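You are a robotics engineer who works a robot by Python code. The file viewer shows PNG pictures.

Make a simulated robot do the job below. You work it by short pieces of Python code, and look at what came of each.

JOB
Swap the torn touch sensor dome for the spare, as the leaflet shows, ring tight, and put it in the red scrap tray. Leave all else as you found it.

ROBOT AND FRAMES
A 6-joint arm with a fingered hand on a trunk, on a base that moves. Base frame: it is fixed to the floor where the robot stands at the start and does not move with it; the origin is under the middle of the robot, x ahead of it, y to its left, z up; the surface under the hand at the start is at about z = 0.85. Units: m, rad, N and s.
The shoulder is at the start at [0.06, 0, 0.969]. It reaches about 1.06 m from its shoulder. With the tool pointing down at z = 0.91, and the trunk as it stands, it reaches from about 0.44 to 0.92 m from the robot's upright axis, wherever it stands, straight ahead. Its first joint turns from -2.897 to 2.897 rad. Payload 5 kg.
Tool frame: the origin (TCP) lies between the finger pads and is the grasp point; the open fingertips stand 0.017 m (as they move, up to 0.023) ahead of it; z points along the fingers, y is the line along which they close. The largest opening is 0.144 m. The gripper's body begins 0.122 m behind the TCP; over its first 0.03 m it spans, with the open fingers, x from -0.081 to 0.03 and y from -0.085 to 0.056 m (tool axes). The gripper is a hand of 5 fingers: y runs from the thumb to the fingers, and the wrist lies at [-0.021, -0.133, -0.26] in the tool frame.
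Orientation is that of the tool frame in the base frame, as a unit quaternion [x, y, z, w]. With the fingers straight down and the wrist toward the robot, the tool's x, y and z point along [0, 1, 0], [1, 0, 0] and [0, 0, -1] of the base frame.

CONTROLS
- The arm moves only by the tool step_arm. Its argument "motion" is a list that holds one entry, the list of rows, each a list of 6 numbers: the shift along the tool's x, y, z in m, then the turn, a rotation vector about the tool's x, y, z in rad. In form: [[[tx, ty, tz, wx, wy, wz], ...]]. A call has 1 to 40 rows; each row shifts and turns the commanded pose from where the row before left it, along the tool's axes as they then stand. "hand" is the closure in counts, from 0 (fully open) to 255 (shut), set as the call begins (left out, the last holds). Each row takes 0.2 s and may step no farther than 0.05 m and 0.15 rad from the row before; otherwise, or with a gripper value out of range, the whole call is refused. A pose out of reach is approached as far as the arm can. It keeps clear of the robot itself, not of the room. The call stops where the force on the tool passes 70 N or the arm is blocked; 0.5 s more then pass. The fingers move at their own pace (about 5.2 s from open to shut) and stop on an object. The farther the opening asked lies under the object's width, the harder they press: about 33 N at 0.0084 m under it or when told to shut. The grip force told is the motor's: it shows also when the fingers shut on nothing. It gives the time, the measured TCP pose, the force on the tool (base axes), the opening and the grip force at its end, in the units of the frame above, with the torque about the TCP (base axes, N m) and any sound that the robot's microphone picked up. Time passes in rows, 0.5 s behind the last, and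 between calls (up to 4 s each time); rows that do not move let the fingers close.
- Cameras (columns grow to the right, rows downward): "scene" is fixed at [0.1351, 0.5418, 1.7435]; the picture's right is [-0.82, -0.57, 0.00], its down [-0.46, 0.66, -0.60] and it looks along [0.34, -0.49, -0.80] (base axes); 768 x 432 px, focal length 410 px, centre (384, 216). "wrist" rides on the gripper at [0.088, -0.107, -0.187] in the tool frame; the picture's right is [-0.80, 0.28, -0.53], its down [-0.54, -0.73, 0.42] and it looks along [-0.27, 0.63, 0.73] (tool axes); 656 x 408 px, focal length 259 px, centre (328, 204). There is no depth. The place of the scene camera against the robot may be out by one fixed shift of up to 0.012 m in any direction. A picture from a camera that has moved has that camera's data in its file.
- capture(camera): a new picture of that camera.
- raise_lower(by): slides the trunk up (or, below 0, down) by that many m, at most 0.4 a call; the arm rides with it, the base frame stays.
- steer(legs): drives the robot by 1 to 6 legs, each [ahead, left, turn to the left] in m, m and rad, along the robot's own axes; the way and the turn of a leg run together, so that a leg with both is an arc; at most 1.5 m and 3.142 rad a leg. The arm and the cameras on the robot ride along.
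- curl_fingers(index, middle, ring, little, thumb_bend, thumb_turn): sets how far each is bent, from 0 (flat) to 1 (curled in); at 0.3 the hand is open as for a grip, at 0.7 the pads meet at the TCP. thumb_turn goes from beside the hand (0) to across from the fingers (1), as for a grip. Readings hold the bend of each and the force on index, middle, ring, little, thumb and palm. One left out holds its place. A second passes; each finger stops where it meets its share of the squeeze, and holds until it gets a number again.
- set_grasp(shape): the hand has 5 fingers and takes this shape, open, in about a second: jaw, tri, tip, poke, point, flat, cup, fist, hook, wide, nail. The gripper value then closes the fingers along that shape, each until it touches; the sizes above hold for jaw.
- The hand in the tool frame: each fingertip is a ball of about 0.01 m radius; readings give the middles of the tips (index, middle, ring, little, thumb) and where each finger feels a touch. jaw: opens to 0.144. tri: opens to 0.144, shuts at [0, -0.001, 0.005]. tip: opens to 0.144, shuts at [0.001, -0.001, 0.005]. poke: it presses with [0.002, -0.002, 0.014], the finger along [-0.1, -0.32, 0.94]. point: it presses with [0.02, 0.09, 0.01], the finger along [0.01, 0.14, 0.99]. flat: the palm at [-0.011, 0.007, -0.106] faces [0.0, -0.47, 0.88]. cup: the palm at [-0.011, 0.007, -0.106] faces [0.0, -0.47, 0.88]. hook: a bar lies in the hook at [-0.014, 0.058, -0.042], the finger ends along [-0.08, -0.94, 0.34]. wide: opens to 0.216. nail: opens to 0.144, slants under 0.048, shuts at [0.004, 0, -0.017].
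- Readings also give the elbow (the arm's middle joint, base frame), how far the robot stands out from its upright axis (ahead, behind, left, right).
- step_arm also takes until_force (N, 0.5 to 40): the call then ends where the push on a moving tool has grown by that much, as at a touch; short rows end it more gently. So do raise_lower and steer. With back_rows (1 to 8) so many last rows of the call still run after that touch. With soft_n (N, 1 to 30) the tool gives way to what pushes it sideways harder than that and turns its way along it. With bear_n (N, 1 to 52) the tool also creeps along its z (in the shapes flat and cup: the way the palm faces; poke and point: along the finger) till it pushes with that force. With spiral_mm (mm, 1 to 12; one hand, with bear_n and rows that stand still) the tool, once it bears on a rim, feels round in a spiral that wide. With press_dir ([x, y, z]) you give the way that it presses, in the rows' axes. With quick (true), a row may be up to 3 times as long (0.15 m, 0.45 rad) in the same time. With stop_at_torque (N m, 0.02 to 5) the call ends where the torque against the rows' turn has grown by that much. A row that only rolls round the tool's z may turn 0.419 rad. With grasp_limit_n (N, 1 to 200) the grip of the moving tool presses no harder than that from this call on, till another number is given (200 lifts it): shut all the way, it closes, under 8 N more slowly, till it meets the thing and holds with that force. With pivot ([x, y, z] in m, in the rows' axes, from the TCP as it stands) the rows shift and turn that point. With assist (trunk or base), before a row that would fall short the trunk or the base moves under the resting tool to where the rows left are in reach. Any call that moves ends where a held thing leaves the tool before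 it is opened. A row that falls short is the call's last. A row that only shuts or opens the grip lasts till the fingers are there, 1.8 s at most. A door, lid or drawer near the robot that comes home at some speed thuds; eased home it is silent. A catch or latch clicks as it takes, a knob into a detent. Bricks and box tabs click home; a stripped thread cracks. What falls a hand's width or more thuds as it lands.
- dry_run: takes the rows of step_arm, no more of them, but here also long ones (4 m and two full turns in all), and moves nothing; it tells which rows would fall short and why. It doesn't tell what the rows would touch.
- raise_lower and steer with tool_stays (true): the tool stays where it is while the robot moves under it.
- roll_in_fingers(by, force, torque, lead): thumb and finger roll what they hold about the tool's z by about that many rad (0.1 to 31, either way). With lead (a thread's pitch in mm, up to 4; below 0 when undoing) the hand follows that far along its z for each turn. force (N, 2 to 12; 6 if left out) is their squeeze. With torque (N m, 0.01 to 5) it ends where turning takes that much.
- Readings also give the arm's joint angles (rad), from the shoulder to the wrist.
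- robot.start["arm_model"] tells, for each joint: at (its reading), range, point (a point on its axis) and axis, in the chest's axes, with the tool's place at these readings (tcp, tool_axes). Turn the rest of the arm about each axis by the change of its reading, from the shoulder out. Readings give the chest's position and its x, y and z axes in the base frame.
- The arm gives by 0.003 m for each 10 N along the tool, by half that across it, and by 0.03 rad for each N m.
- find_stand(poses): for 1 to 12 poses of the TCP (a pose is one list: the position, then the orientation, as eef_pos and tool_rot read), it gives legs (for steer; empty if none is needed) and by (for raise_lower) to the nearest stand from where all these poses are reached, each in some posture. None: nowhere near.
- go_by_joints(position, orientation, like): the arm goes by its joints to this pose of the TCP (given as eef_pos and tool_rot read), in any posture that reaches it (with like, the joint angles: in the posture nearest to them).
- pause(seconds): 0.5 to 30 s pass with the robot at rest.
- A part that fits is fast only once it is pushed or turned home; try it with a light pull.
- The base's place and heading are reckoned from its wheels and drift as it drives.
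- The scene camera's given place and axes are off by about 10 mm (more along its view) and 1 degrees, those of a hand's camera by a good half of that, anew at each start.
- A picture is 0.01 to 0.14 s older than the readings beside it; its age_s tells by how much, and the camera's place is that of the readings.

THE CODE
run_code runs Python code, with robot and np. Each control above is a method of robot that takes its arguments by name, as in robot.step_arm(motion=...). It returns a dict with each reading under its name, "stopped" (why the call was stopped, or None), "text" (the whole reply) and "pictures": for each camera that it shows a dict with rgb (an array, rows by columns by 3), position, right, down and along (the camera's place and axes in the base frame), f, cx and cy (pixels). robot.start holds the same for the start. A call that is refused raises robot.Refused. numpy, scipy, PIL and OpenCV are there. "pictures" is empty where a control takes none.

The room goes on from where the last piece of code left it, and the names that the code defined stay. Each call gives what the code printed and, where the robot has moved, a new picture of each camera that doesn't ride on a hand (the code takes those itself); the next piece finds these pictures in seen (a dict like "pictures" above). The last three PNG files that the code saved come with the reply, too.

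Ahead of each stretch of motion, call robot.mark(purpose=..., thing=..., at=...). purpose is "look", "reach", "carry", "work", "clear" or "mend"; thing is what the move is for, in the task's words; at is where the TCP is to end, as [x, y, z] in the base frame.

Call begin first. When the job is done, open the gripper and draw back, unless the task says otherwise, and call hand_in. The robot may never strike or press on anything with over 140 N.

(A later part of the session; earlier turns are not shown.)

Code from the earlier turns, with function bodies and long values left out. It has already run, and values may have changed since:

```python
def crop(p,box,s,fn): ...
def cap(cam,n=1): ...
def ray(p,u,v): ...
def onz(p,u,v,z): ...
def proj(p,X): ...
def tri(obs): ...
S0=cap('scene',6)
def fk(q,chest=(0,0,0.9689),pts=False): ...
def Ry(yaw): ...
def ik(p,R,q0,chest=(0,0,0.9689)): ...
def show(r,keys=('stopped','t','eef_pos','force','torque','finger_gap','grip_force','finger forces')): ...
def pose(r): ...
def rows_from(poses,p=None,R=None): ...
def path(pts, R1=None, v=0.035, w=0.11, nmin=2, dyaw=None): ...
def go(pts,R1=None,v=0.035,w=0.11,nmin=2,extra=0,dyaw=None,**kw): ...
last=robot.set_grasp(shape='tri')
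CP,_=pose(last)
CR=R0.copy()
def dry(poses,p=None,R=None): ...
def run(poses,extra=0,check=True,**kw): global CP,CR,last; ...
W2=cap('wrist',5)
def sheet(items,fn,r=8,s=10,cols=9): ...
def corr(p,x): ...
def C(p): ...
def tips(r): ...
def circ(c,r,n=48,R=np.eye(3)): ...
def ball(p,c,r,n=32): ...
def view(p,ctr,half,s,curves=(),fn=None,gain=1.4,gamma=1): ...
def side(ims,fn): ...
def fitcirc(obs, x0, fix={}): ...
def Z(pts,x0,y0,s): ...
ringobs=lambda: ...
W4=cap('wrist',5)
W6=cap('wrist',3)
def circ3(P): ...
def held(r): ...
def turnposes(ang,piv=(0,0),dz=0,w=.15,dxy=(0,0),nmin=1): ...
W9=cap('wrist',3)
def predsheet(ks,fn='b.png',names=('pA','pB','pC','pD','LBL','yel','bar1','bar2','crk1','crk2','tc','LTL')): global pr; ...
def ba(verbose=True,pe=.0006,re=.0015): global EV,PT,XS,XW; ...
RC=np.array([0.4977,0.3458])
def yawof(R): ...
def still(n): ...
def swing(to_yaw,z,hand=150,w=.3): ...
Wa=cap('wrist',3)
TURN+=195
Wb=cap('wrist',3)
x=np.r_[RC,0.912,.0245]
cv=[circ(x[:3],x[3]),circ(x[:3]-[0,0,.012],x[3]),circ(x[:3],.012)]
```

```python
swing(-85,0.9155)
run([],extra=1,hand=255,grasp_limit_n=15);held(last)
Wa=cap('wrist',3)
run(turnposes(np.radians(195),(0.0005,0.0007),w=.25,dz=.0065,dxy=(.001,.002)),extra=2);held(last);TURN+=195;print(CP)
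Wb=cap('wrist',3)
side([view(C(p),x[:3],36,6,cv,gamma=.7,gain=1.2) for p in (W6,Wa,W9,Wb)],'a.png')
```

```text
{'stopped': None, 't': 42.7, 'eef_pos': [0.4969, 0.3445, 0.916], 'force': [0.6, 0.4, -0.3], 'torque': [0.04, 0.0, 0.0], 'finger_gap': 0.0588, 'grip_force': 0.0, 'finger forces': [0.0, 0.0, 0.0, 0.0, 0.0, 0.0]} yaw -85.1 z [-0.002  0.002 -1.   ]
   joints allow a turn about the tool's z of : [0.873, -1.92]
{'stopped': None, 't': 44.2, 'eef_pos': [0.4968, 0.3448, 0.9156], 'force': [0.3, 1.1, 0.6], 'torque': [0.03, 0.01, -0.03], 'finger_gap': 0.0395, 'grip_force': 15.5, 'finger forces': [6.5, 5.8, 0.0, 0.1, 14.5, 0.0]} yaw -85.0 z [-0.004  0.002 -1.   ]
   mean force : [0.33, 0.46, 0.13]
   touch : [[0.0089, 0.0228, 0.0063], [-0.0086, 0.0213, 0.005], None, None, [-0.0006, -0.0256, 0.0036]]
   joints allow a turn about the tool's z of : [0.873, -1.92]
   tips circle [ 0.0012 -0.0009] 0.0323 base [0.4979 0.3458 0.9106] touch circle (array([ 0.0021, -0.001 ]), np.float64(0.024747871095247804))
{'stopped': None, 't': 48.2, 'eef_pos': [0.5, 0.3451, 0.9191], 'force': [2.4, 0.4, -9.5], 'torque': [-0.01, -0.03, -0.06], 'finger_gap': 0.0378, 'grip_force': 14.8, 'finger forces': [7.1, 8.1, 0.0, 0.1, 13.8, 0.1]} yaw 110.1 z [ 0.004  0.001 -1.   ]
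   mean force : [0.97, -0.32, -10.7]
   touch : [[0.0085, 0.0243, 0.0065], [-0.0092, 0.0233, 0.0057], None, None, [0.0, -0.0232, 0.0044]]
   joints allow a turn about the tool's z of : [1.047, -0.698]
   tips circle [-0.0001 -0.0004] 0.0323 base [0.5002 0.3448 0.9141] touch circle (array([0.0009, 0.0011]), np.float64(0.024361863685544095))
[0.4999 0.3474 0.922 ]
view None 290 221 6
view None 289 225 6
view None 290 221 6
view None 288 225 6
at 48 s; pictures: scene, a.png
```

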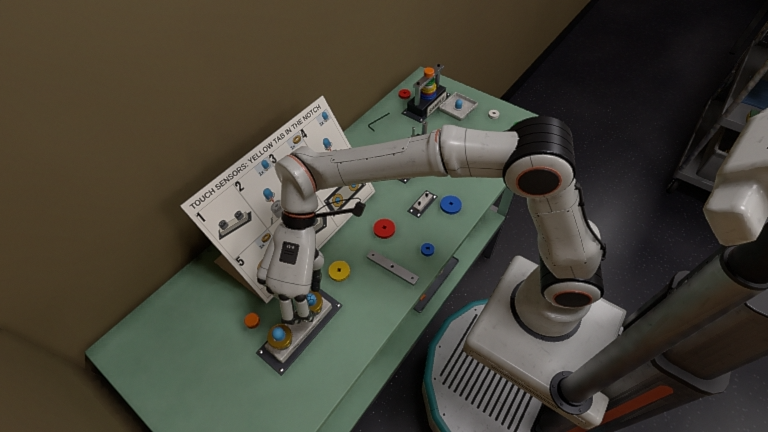

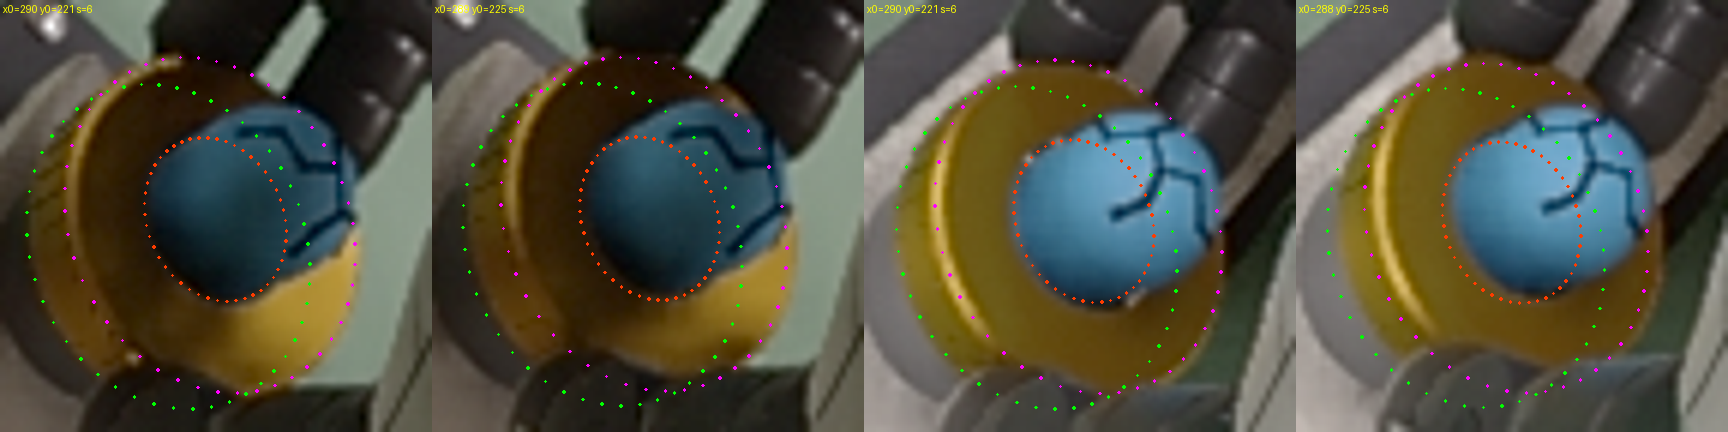

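```python
swing(-85,0.9168)
run([],extra=1,hand=255,grasp_limit_n=15);held(last)
Wa=cap('wrist',3)
run(turnposes(np.radians(195),(0.0005,0.0007),w=.25,dz=.005,dxy=(.0008,.0018)),extra=2);held(last);TURN+=195;print(CP)
Wb=cap('wrist',3)
side([view(C(p),x[:3],36,6,cv,gamma=.7,gain=1.2) for p in (W6,Wa,W9,Wb)],'a.png')
```

```text
{'stopped': None, 't': 54.4, 'eef_pos': [0.4963, 0.3457, 0.918], 'force': [0.8, 0.3, 0.2], 'torque': [-0.05, -0.02, 0.02], 'finger_gap': 0.0588, 'grip_force': 0.1, 'finger forces': [0.1, 0.0, 0.0, 0.0, 0.0, 0.1]} yaw -84.7 z [ 0.002 -0.002 -1.   ]
   joints allow a turn about the tool's z of : [0.698, -1.92]
{'stopped': None, 't': 56.1, 'eef_pos': [0.4958, 0.3454, 0.9176], 'force': [-1.3, -1.4, -0.2], 'torque': [0.0, 0.02, 0.01], 'finger_gap': 0.0401, 'grip_force': 10.3, 'finger forces': [8.2, 7.0, 0.0, 0.0, 14.1, 0.1]} yaw -84.7 z [-0.002 -0.004 -1.   ]
   mean force : [-0.02, -0.45, 0.19]
   touch : [[0.0107, 0.0224, 0.0059], [-0.0102, 0.0202, 0.0069], None, None, [0.0025, -0.026, 0.0037]]
   joints allow a turn about the tool's z of : [0.698, -1.92]
   tips circle [ 0.0011 -0.0018] 0.0328 base [0.4967 0.3473 0.9126] touch circle (array([ 0.0026, -0.0011]), np.float64(0.024876164064021038))
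{'stopped': None, 't': 60.0, 'eef_pos': [0.4993, 0.3458, 0.9211], 'force': [5.1, 3.1, -7.7], 'torque': [0.05, 0.01, 0.0], 'finger_gap': 0.0389, 'grip_force': 15.0, 'finger forces': [7.8, 7.4, 0.0, 0.0, 13.6, 0.1]} yaw 110.1 z [ 0.002  0.    -1.   ]
   mean force : [3.83, 3.03, -6.78]
   touch : [[0.0101, 0.0224, 0.0061], [-0.0111, 0.0205, 0.0054], None, None, [0.0018, -0.0248, 0.0046]]
   joints allow a turn about the tool's z of : [1.047, -0.698]
   tips circle [ 0.0032 -0.001 ] 0.0324 base [0.4966 0.3438 0.9161] touch circle (array([ 0.0015, -0.0004]), np.float64(0.024392080867161665))
[0.4997 0.3472 0.9218]
view None 290 221 6
view None 286 224 6
view None 290 221 6
view None 287 225 6
at 60 s; pictures: scene, a.png
```

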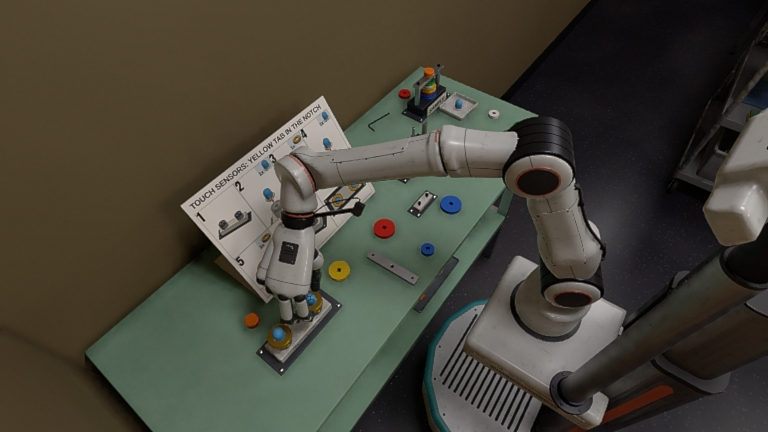

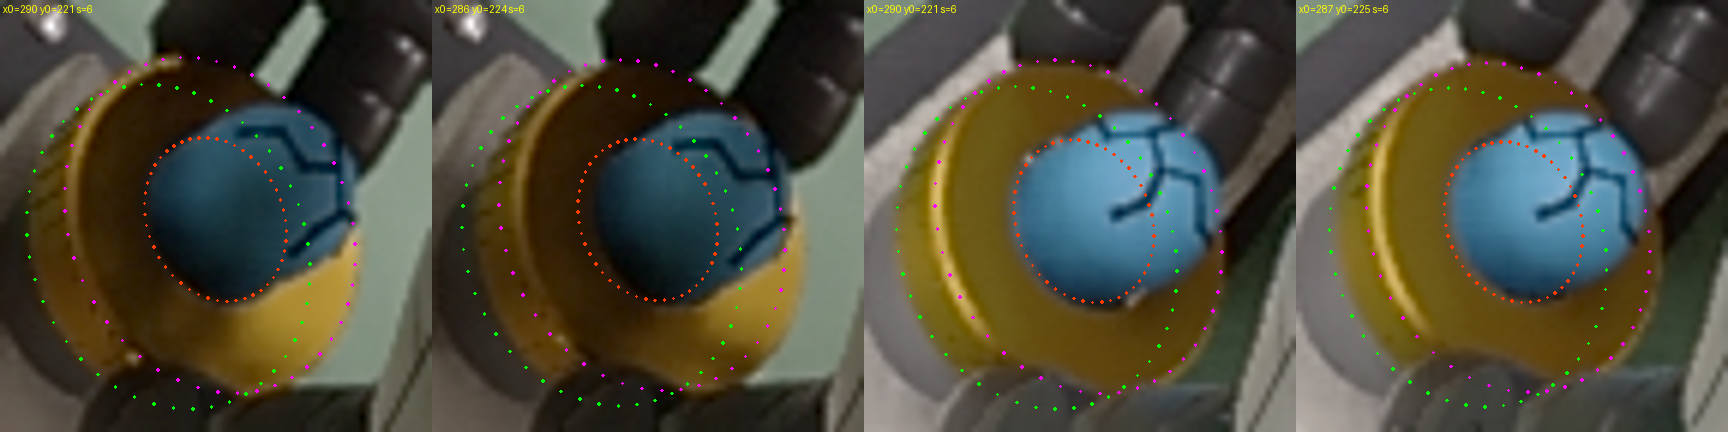

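```python
swing(-85,0.9165)
run([],extra=1,hand=255,grasp_limit_n=15);held(last)
Wa=cap('wrist',3)
run(turnposes(np.radians(195),(0.0005,0.0007),w=.25,dz=.0045,dxy=(.001,.002)),extra=2);held(last);TURN+=195;print(CP)
Wb=cap('wrist',3)
side([view(C(p),x[:3],36,6,cv,gamma=.7,gain=1.2) for p in (W6,Wa,W9,Wb)],'a.png')
```

```text
{'stopped': None, 't': 66.0, 'eef_pos': [0.4964, 0.345, 0.9186], 'force': [0.1, -1.5, -0.2], 'torque': [-0.03, 0.03, 0.02], 'finger_gap': 0.0588, 'grip_force': 0.1, 'finger forces': [0.0, 0.1, 0.0, 0.1, 0.0, 0.1]} yaw -85.1 z [ 0.006 -0.002 -1.   ]
   joints allow a turn about the tool's z of : [0.698, -1.92]
{'stopped': None, 't': 67.5, 'eef_pos': [0.4962, 0.3453, 0.9176], 'force': [0.4, -2.3, 0.0], 'torque': [-0.03, -0.01, -0.07], 'finger_gap': 0.0393, 'grip_force': 14.5, 'finger forces': [9.4, 6.4, 0.0, 0.0, 13.4, 0.1]} yaw -85.2 z [ 0.002 -0.004 -1.   ]
   mean force : [0.49, -1.26, 0.0]
   touch : [[0.0089, 0.0225, 0.0061], [-0.0081, 0.0222, 0.0059], None, None, [0.0001, -0.0247, 0.0041]]
   joints allow a turn about the tool's z of : [0.698, -1.92]
   tips circle [ 0.     -0.0007] 0.0322 base [0.4962 0.346  0.9126] touch circle (array([ 0.0008, -0.0004]), np.float64(0.024299654163303156))
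{'stopped': None, 't': 71.4, 'eef_pos': [0.4995, 0.3464, 0.9204], 'force': [3.9, 1.9, -7.5], 'torque': [-0.07, -0.05, -0.02], 'finger_gap': 0.0377, 'grip_force': 15.0, 'finger forces': [8.3, 7.4, 0.0, 0.0, 14.3, 0.1]} yaw 110.1 z [ 0.004  0.001 -1.   ]
   mean force : [3.9, 1.59, -6.87]
   touch : [[0.0096, 0.0228, 0.0054], [-0.0086, 0.0228, 0.0054], None, None, [0.0013, -0.0245, 0.0037]]
   joints allow a turn about the tool's z of : [1.047, -0.698]
   tips circle [ 0.0022 -0.0006] 0.0325 base [0.4976 0.3451 0.9154] touch circle (array([0.0005, 0.    ]), np.float64(0.024531652493055205))
[0.4999 0.3474 0.921 ]
view None 290 221 6
view None 289 225 6
view None 290 221 6
view None 287 225 6
at 71 s; pictures: scene, a.png
```

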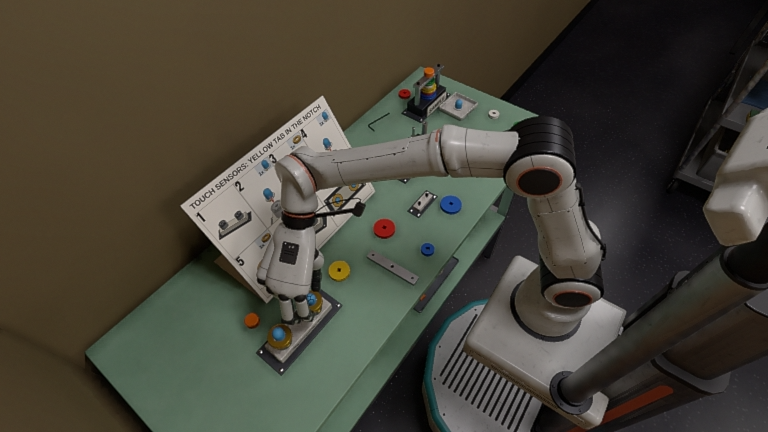

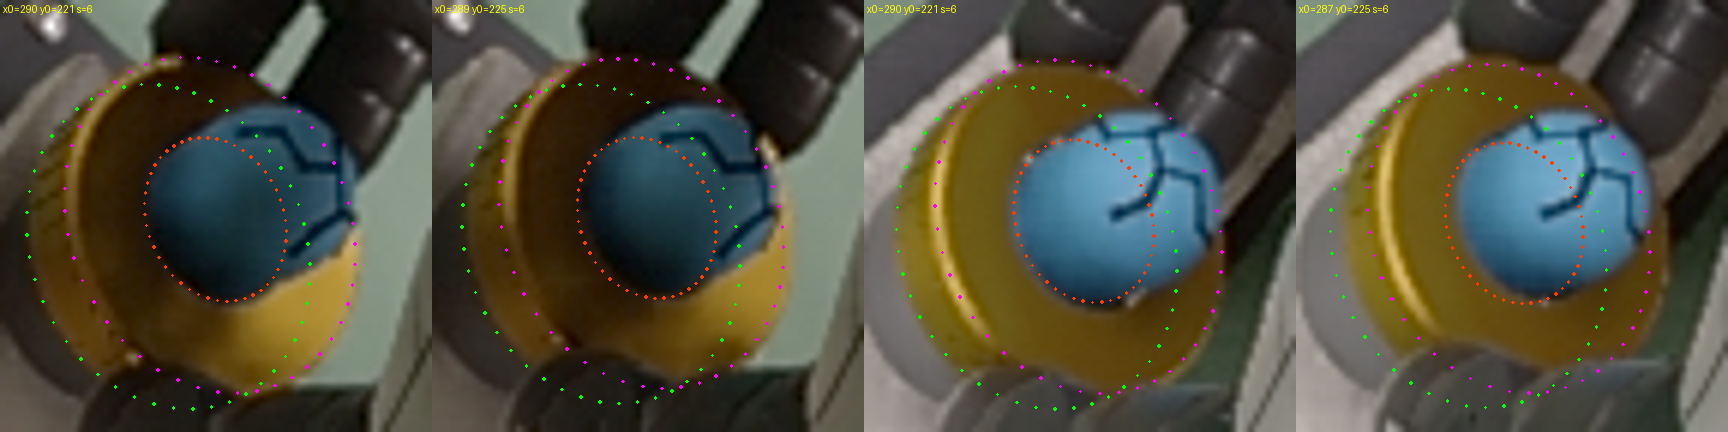

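```python
Wprev=Wb
swing(-85,0.917)
run([],extra=1,hand=255,grasp_limit_n=15);held(last)
Wa=cap('wrist',3)
run(turnposes(np.radians(195),(0.0005,0.0007),w=.25,dz=.004,dxy=(.0015,.002)),extra=2);held(last);TURN+=195;print(CP)
Wb=cap('wrist',3)
side([view(C(p),x[:3],36,6,cv,gamma=.7,gain=1.2) for p in (Wa,W9,Wprev,Wb)],'a.png')
```

```text
{'stopped': None, 't': 77.7, 'eef_pos': [0.4956, 0.3449, 0.9185], 'force': [0.6, 0.9, -0.6], 'torque': [-0.02, -0.02, -0.03], 'finger_gap': 0.0587, 'grip_force': 0.1, 'finger forces': [0.1, 0.0, 0.0, 0.1, 0.0, 0.1]} yaw -85.0 z [ 0.  0. -1.]
   joints allow a turn about the tool's z of : [0.698, -1.92]
{'stopped': None, 't': 79.2, 'eef_pos': [0.4954, 0.3445, 0.9197], 'force': [-0.3, 2.1, -0.3], 'torque': [0.08, -0.03, 0.03], 'finger_gap': 0.041, 'grip_force': 14.7, 'finger forces': [6.0, 5.6, 0.0, 0.0, 13.7, 0.1]} yaw -85.0 z [-0.     0.002 -1.   ]
   mean force : [-0.38, 0.5, -0.08]
   touch : [[0.0118, 0.0226, 0.0068], [-0.0104, 0.0228, 0.0054], None, None, [0.0016, -0.0239, 0.0042]]
   joints allow a turn about the tool's z of : [0.698, -1.92]
   tips circle [0.0018 0.0003] 0.0324 base [0.4972 0.3444 0.9147] touch circle (array([0.0005, 0.0007]), np.float64(0.024634073231680695))
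{'stopped': None, 't': 83.3, 'eef_pos': [0.4982, 0.3463, 0.9231], 'force': [0.5, -0.4, 0.6], 'torque': [0.0, -0.03, 0.01], 'finger_gap': 0.0406, 'grip_force': 14.8, 'finger forces': [7.0, 6.8, 0.0, 0.0, 14.0, 0.1]} yaw 109.9 z [ 0.001  0.004 -1.   ]
   mean force : [-0.19, 0.0, 1.2]
   touch : [[0.0115, 0.0239, 0.0064], [-0.011, 0.0214, 0.0044], None, None, [0.0011, -0.0225, 0.0046]]
   joints allow a turn about the tool's z of : [1.047, -0.698]
   tips circle [0.0018 0.0003] 0.0324 base [0.4964 0.346  0.9181] touch circle (array([0.0026, 0.0015]), np.float64(0.024076621941727775))
[0.5004 0.3474 0.921 ]
view None 287 224 6
view None 290 221 6
view None 287 225 6
view None 286 226 6
at 83 s; pictures: scene, a.png
```

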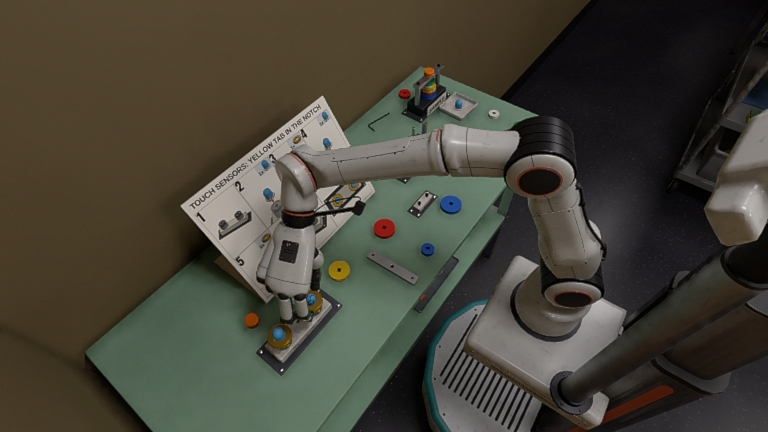

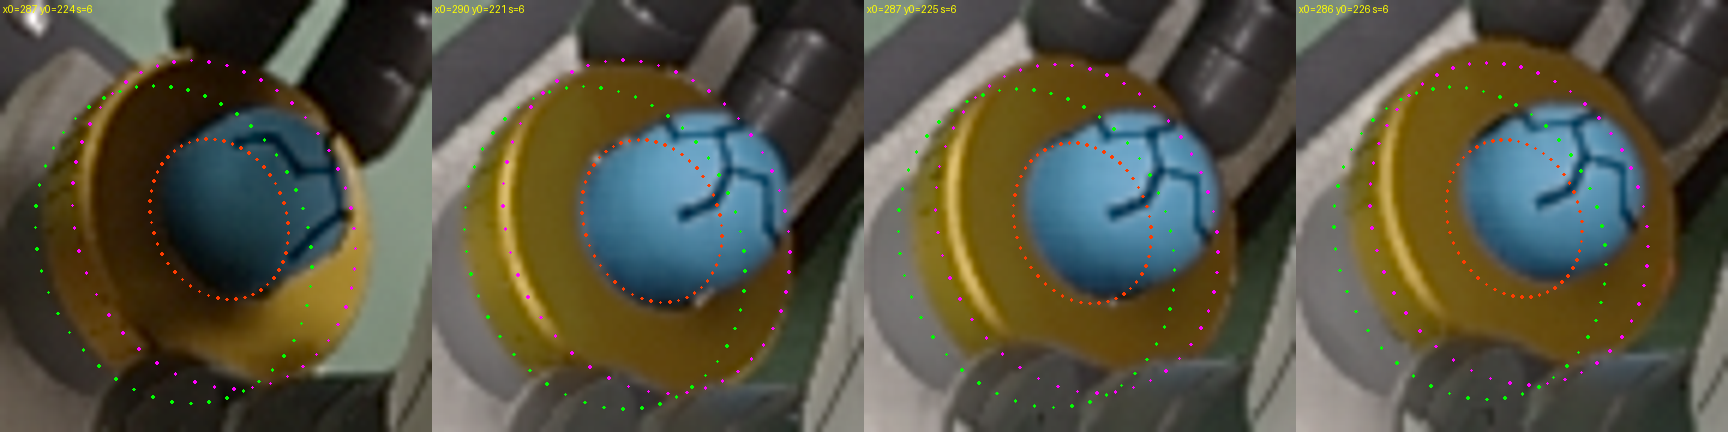

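```python
print([onz(C(S0),u,v,.852) for u,v in [(332,420),(430,282),(553,122)]])
RP=np.array([0.425,0.235])
robot.mark(purpose='carry',thing='ring',at=[*RP,0.868])
go(CP+[0.0003,0,.042],v=.009);held(last)
W10=cap('wrist',4);r10=last;S10=cap('scene',4)
side([view(C(W10),x[:3],55,7,[],gamma=.7,gain=1.2),view(C(S10),x[:3],30,12,[],gamma=.7,gain=1.2)],'a.png')
print(dry(path([np.r_[RP,0.97],np.r_[RP,0.868]],Ry(np.radians(60)))))
```

```text
[array([0.3212, 0.4994, 0.852 ]), array([0.3181, 0.1285, 0.852 ]), array([ 0.2873, -0.5842,  0.852 ])]
{'stopped': None, 't': 85.0, 'eef_pos': [0.4994, 0.3457, 0.965], 'force': [-0.9, -0.7, -1.7], 'torque': [-0.01, -0.04, 0.03], 'finger_gap': 0.0399, 'grip_force': 14.9, 'finger forces': [7.6, 6.1, 0.0, 0.0, 13.7, 0.0]} yaw 109.9 z [ 0.001  0.004 -1.   ]
   touch : [[0.0115, 0.0241, 0.0054], [-0.0109, 0.0219, 0.0052], None, None, [0.0012, -0.0245, 0.0045]]
   joints allow a turn about the tool's z of : [3.665, -0.698]
   tips circle [0.0017 0.0003] 0.0323 base [0.4977 0.3454 0.96  ] touch circle (array([0.0025, 0.0006]), np.float64(0.0251498238651175))
view None 245 218 7
view None 280 271 12
every row is in reach
fingertips at the last pose, as now bent (base frame): [[0.428, 0.266, 0.864], [0.449, 0.252, 0.865], [0.452, 0.21, 0.963], [0.466, 0.201, 0.97], [0.408, 0.205, 0.866]]
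at 85 s; pictures: scene, a.png
```

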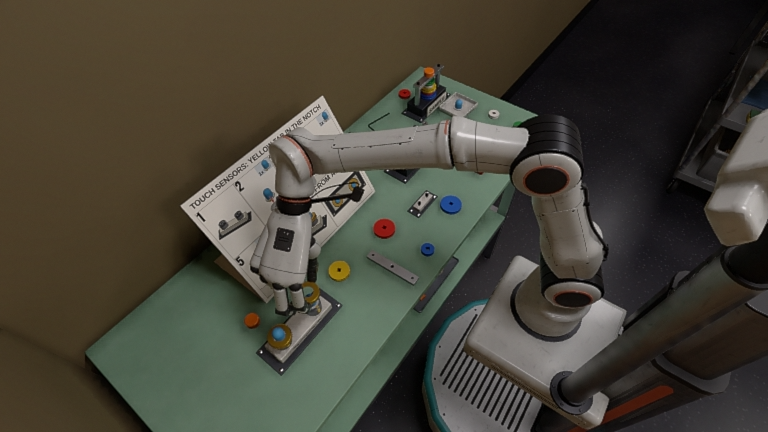

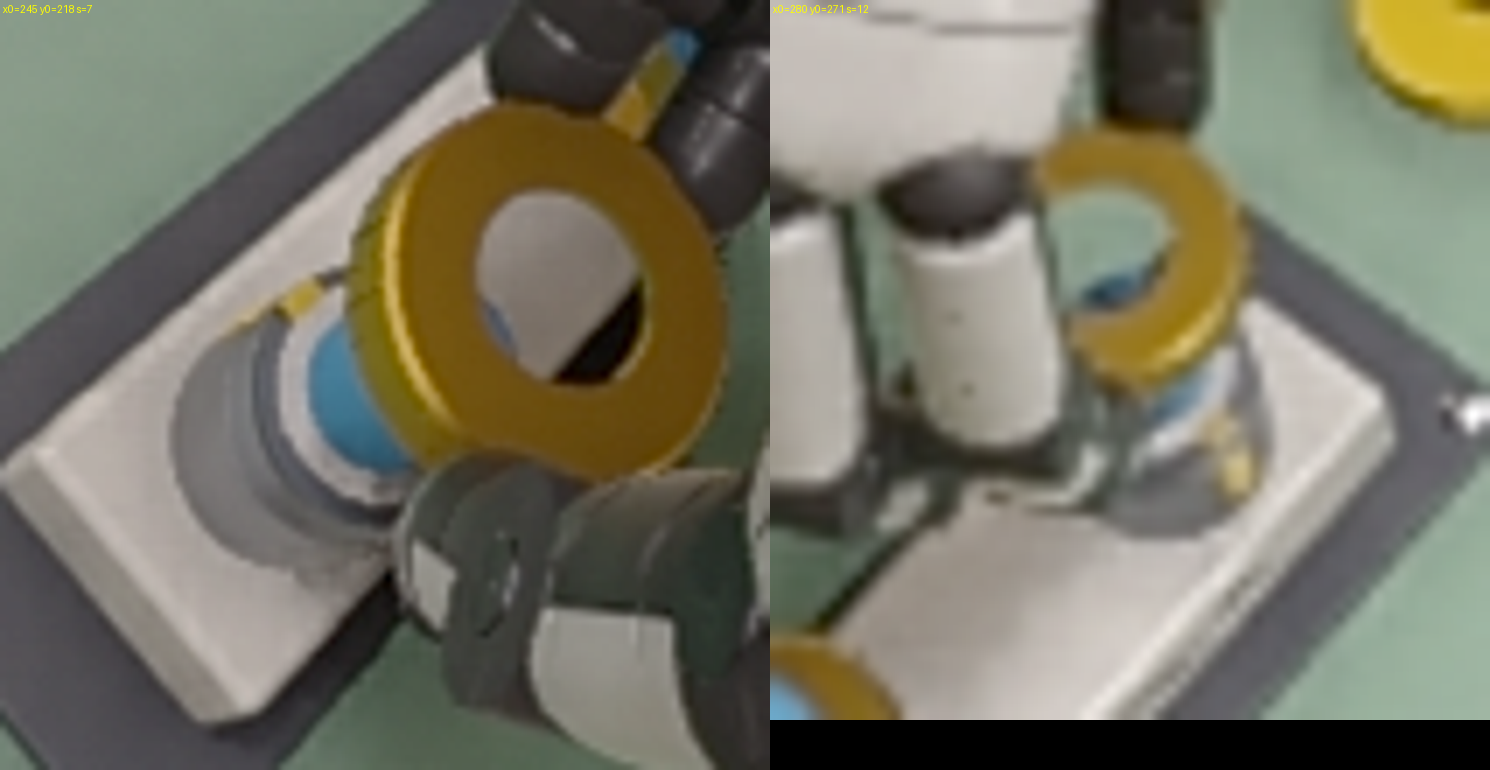

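```python
CP=CP+[-.001,-.0012,.0015]   # re-zero tracking to the free-air readings
go([[0.46,0.29,0.975],np.r_[RP,0.96],np.r_[RP,0.876]],Ry(np.radians(60)),v=.03)
go(np.r_[RP,0.860],v=.003,until_force=3);print(last['text'])
W11=cap('wrist',3);r11=last
view(C(W11),last['eef_pos'],55,7,[],'a.png',gamma=.7,gain=1.2)
```

```text
{'stopped': None, 't': 88.1, 'eef_pos': [0.4243, 0.2336, 0.8768], 'force': [-0.1, 0.3, -0.2], 'torque': [0.01, 0.05, 0.02], 'finger_gap': 0.0406, 'grip_force': 15.4, 'finger forces': [8.2, 6.1, 0.0, 0.1, 13.7, 0.0]} yaw 60.1 z [ 0.002 -0.001 -1.   ]
   touch : [[0.0109, 0.0248, 0.0046], [-0.0103, 0.0216, 0.0047], None, None, [0.0009, -0.0241, 0.004]]
   joints allow a turn about the tool's z of : [0.175, -1.571]
{'stopped': "stopped in row 6: the force on the tool changed by as much as was asked; the commanded pose now lies on the row's line, as far along as the tool got", 't': 89.8, 'eef_pos': [0.424, 0.2348, 0.868], 'force': [0.6, -0.4, 0.1], 'torque': [-0.01, -0.03, 0.03], 'finger_gap': 0.0407, 'grip_force': 14.9, 'finger forces': [7.5, 6.5, 0.0, 0.1, 13.2, 0.0]} yaw 60.1 z [ 0.002 -0.001 -1.   ]
   touch : [[0.0099, 0.0238, 0.0047], [-0.011, 0.022, 0.006], None, None, [0.0004, -0.0242, 0.0035]]
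   joints allow a turn about the tool's z of : [0.175, -1.571]
   stopped in row 6 : the force on the tool changed by as much as was asked; the commanded pose now lies on the row's line, as far along as the tool got
t: 89.8
eef_pos: [0.424, 0.2348, 0.868]
tool_rot: [0.258, 0.966, 0.0, 0.001]
force: [0.6, -0.4, 0.1]
torque: [-0.01, -0.03, 0.03]
finger_gap: 0.0407
grip_force: 14.9
shape: tri
bend: [0.59, 0.59, 1.0, 1.0, 0.59, 1.0]
finger forces: [7.5, 6.5, 0.0, 0.1, 13.2, 0.0]
fingertips: [[0.0114, 0.0309, 0.0052], [-0.0131, 0.0293, 0.0062], [-0.0353, -0.006, -0.0929], [-0.0531, -0.0062, -0.0997], [-0.001, -0.0321, 0.0038]]
touch: [[0.0099, 0.0238, 0.0047], [-0.011, 0.022, 0.006], -, -, [0.0004, -0.0242, 0.0035]]
joint angles: [-0.33, -0.192, 0.0, 2.353, 0.585, 0.703, -1.463]
elbow: [0.0329, -0.0109, 1.3227]
joints allow a turn about the tool's z of: [0.175, -1.571]
trunk travel left (down, up): [-0.378, 0.212]
robot x, y, heading: [0.0047, -0.0015, 0.002]
stands out: [0.517, 0.319, 0.319, 0.319]
chest position: [0.0003, 0.0007, 0.968]
chest axes: [[1.0, 0.0, -0.0003], [0.0, 1.0, -0.0008], [0.0003, 0.0008, 1.0]]
stopped in row 6: the force on the tool changed by as much as was asked; the commanded pose now lies on the row's line, as far along as the tool got
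view a.png 275 205 7
at 90 s; pictures: scene, a.png
```

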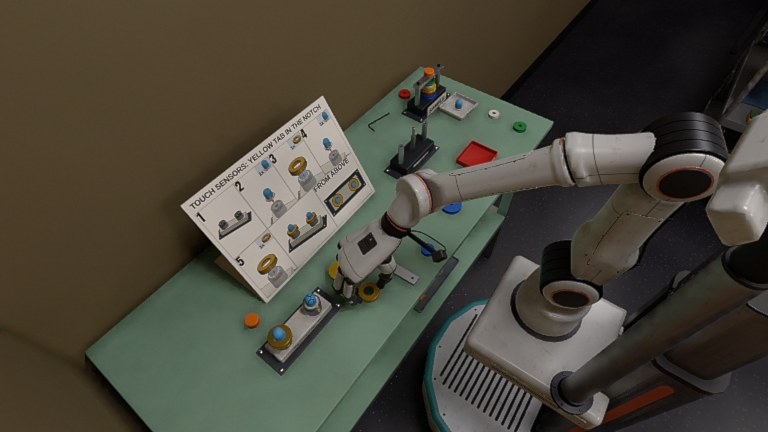

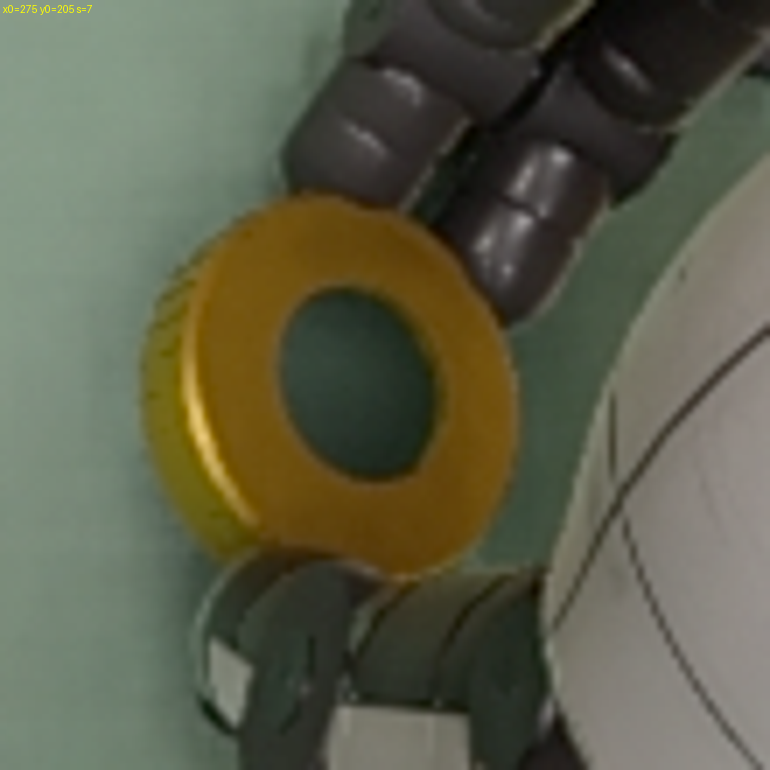

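```python
go(CP+[0,0,-.002],v=.002,extra=2);held(last)
```

```text
{'stopped': None, 't': 90.7, 'eef_pos': [0.4241, 0.2346, 0.8676], 'force': [-0.3, 0.1, 3.5], 'torque': [-0.11, 0.1, -0.02], 'finger_gap': 0.0408, 'grip_force': 14.8, 'finger forces': [7.5, 6.5, 0.1, 0.0, 17.5, 0.0]} yaw 60.0 z [ 0.001 -0.002 -1.   ]
   mean force : [-1.14, -0.26, 3.87]
   touch : [[0.0102, 0.0232, 0.0045], [-0.0105, 0.022, 0.0062], None, None, [0.0014, -0.0264, 0.0065]]
   joints allow a turn about the tool's z of : [0.175, -1.571]
   tips circle [0.0011 0.0002] 0.0324 base [0.4233 0.2353 0.8626] touch circle (array([ 0.0012, -0.0008]), np.float64(0.02561586486514006))
at 91 s; pictures: scene
```

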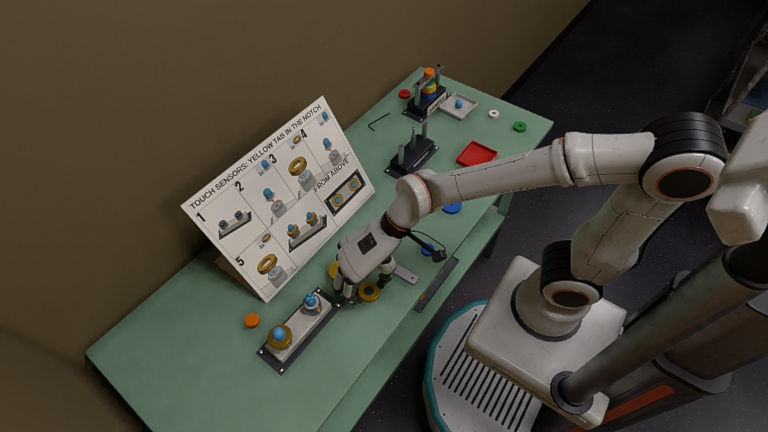

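```python
robot.mark(purpose='clear',thing='ring',at=[*RP,0.93])
run([(CP+[0,0,.001],CR),(CP+[0,0,.002],CR),(CP+[0,0,.002],CR)],hand=160)
W12=cap('wrist',3);r12=last
robot.mark(purpose='reach',thing='torn touch sensor dome',at=[*RC,0.926])
go([np.r_[RP,0.96],[0.45,0.28,0.99],np.r_[RC,0.99],np.r_[RC,0.962]],Ry(np.radians(50)),v=.03)
W13=cap('wrist',5);r13=last;S13=cap('scene',5)
side([view(C(W12),r12['eef_pos'],45,7,[circ([.4233,.2353,.8628],.0245)],gamma=.7,gain=1.2),view(C(W13),x[:3],36,14,[circ(np.r_[RC,.909],.012),circ(np.r_[RC,.909],.019),ball(C(W13),np.r_[RC,.925],.012)],gamma=.7,gain=1.2)],'a.png')
```

```text
{'stopped': None, 't': 91.8, 'eef_pos': [0.4246, 0.2336, 0.8673], 'force': [-0.1, -0.1, 1.2], 'torque': [-0.01, 0.02, -0.02], 'finger_gap': 0.0532, 'grip_force': 0.1, 'finger forces': [0.0, 0.7, 0.0, 0.1, 0.9, 0.0]} yaw 60.1 z [ 0.002 -0.001 -1.   ]
   touch : [None, [-0.0191, 0.0339, 0.0163], None, None, [0.0041, -0.0442, 0.0172]]
   joints allow a turn about the tool's z of : [0.175, -1.571]
{'stopped': None, 't': 94.3, 'eef_pos': [0.4986, 0.3463, 0.9606], 'force': [0.8, 0.2, 0.1], 'torque': [0.0, 0.02, -0.01], 'finger_gap': 0.0544, 'grip_force': 0.1, 'finger forces': [0.1, 0.0, 0.1, 0.0, 0.0, 0.0]} yaw 50.1 z [-0.008 -0.004 -1.   ]
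   joints allow a turn about the tool's z of : [2.793, -1.745]
view None 285 216 7
view None 267 237 14
at 94 s; pictures: scene, a.png
```

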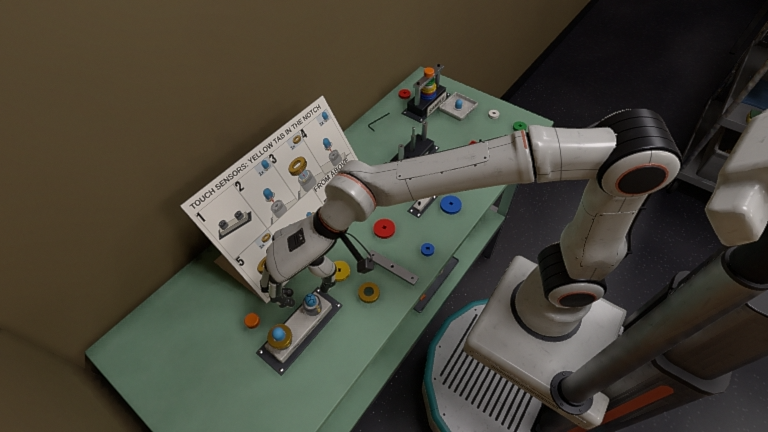

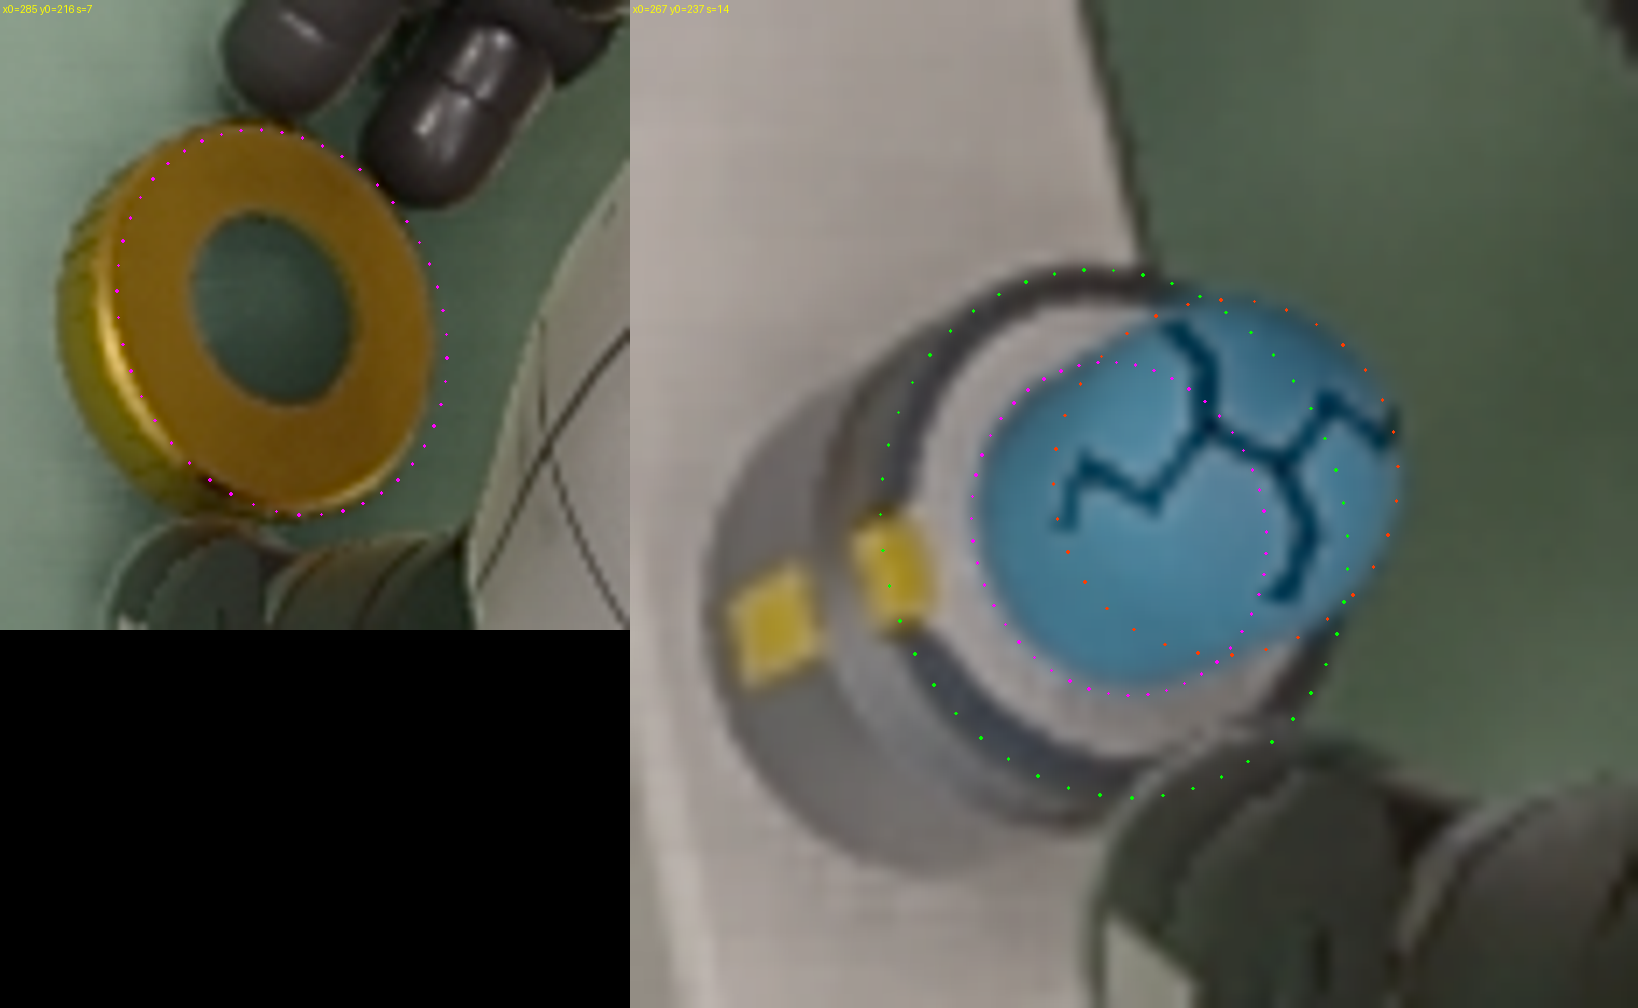

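```python
t=onz(C(W13),267+265/14,237+572/14,.909);print(t,np.degrees(np.arctan2(*(t[:2]-RC)[::-1])),np.linalg.norm(t[:2]-RC))
def sync():
    global CP,CR
    CP,CR=pose(last)
sync()
go(np.r_[RC,0.9268],Ry(np.radians(50)),v=.012,hand=195)
W14=cap('wrist',4);r14=last
run([],extra=3,hand=255,grasp_limit_n=6);held(last);print(last['fingertips'])
W15=cap('wrist',4);r15=last
def domecv(p,c): return [circ(c,.012),circ(c,.016),ball(p,np.array(c)+[0,0,.016],.012)]
side([view(C(p),x[:3],40,10,domecv(C(p),np.r_[RC,.909]),gamma=.7,gain=1.2) for p in (W14,W15)],'a.png')
```

```text
[0.4794 0.3466 0.909 ] 177.3971602378628 0.01834740644083022
{'stopped': None, 't': 95.6, 'eef_pos': [0.497, 0.3452, 0.9275], 'force': [-1.6, -1.0, 1.0], 'torque': [0.02, 0.0, 0.0], 'finger_gap': 0.033, 'grip_force': 0.1, 'finger forces': [0.5, 0.3, 0.0, 0.0, 2.5, 0.1]} yaw 50.2 z [ 0.003  0.001 -1.   ]
   touch : [[0.0065, 0.0125, 0.0026], None, None, None, [0.0001, -0.0078, 0.0033]]
   joints allow a turn about the tool's z of : [0.0, -1.745]
{'stopped': None, 't': 97.7, 'eef_pos': [0.4974, 0.3467, 0.9274], 'force': [0.9, 0.4, 0.0], 'torque': [0.02, 0.03, 0.01], 'finger_gap': 0.0164, 'grip_force': 4.6, 'finger forces': [1.4, 2.3, 0.0, 0.0, 3.5, 0.0]} yaw 50.2 z [ 0.003  0.001 -1.   ]
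   mean force : [-0.17, -0.06, 0.18]
   touch : [[0.008, 0.0079, 0.0059], [-0.0062, 0.0089, 0.006], None, None, [-0.0005, -0.0129, 0.0043]]
   joints allow a turn about the tool's z of : [0.0, -1.745]
   tips circle [ 0.0007 -0.0012] 0.0207 base [0.4961 0.3462 0.9224] touch circle (array([ 0.0002, -0.0011]), np.float64(0.011859704176098605))
[[0.0134, 0.015, 0.0055], [-0.0121, 0.015, 0.0058], [-0.0346, -0.0092, -0.0877], [-0.0518, -0.009, -0.0964], [0.0003, -0.0219, 0.0045]]
view None 279 224 10
view None 281 224 10
at 98 s; pictures: scene, a.png
```

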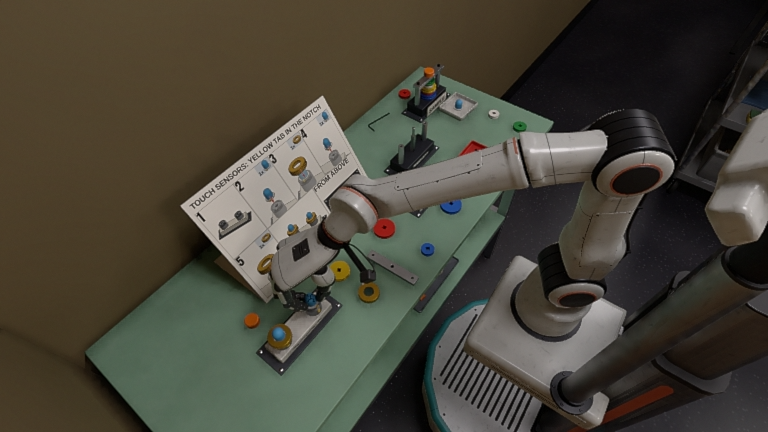

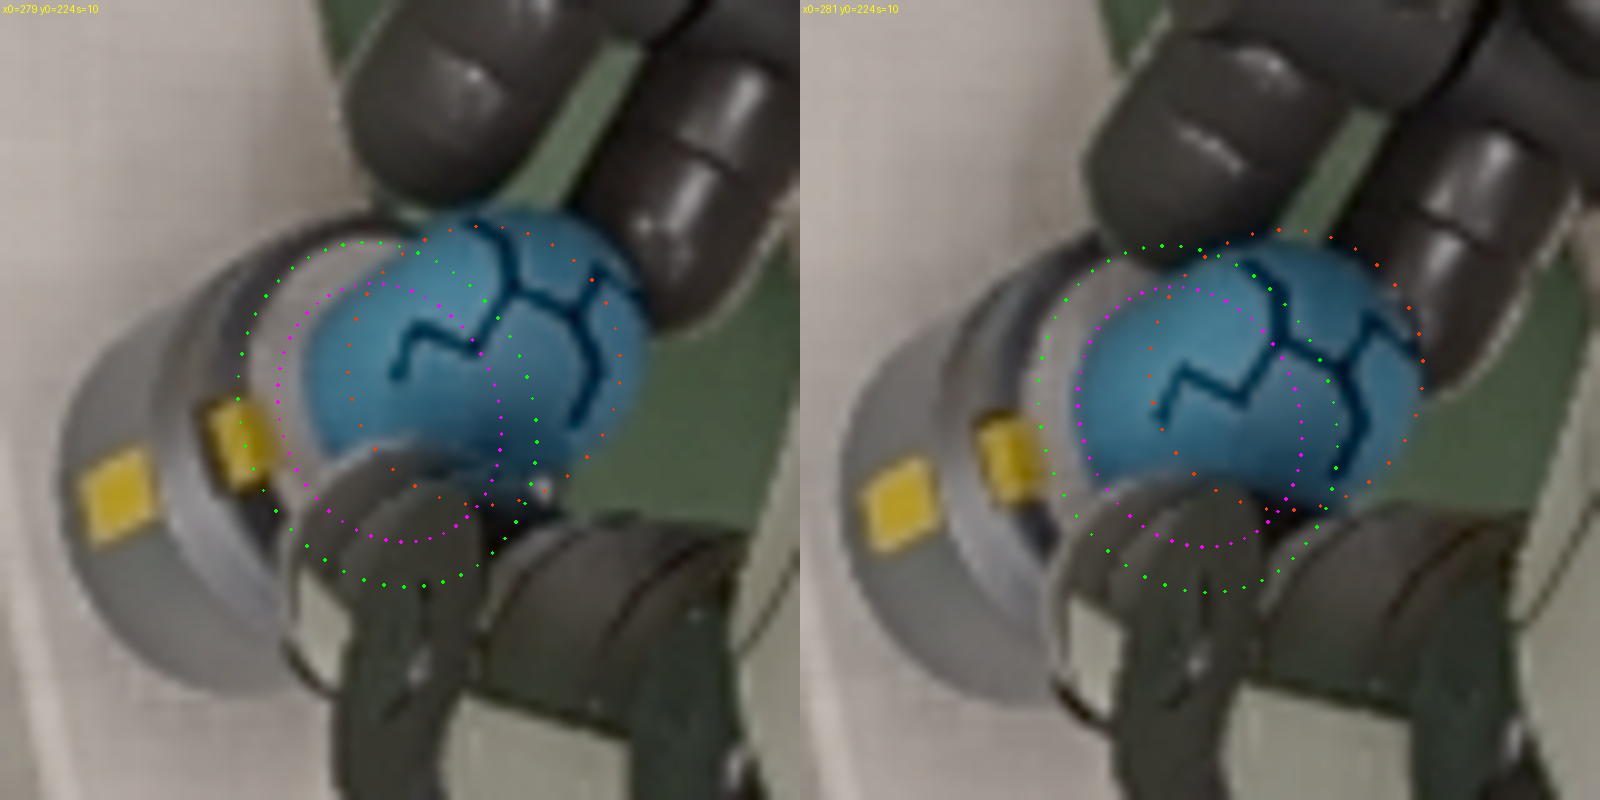

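```python
robot.mark(purpose='carry',thing='torn touch sensor dome',at=[0.41,-0.31,0.875])
go(CP+[0,0,.04],v=.015);held(last)
W16=cap('wrist',5);r16=last;S16=cap('scene',12)
p=C(S16)
RT=[onz(p,350+u/5,50+v/5,.864) for u,v in [(613,453),(741,510),(660,615),(530,546)]];print(RT,np.mean(RT,0))
print(tri([(C(S0),459,102),(C(W2),1049/2,763/2)]))
side([view(C(W16),np.r_[RC,.93],45,10,[],gamma=.7,gain=1.2)],'a.png')
SPp=tri([(C(S0),459,102),(C(W2),1049/2,763/2)])[0]
side([view(p,SPp,22,16,gamma=.8,gain=1.2),view(C(W2),SPp,25,12,gamma=.7,gain=1.3),view(C(W4),SPp,18,14,gamma=.7,gain=1.3)],'b.png')
```

```text
{'stopped': None, 't': 99.1, 'eef_pos': [0.498, 0.3456, 0.9673], 'force': [-0.1, -0.3, -1.5], 'torque': [0.0, 0.03, -0.02], 'finger_gap': 0.0164, 'grip_force': 4.0, 'finger forces': [1.5, 2.0, 0.1, 0.1, 3.4, 0.0]} yaw 50.2 z [ 0.004  0.001 -1.   ]
   touch : [[0.0063, 0.0071, 0.0067], [-0.0065, 0.0096, 0.0056], None, None, [-0.0014, -0.0128, 0.004]]
   joints allow a turn about the tool's z of : [2.793, -1.745]
   tips circle [ 0.0007 -0.0012] 0.0207 base [0.4967 0.3451 0.9623] touch circle (array([-0.002 , -0.0011]), np.float64(0.011667493304722144))
[array([ 0.4567, -0.3514,  0.864 ]), array([ 0.3707, -0.3508,  0.864 ]), array([ 0.3722, -0.248 ,  0.864 ]), array([ 0.4605, -0.2541,  0.864 ])] [ 0.415  -0.3011  0.864 ]
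(array([ 0.5787, -0.4898,  0.8635]), [array([0.3, 0.2]), array([ 0.1, -0.5])])
view None 265 223 10
view None 437 80 16
view None 499 355 12
view None 382 35 14
at 99 s; pictures: scene, a.png, b.png
```

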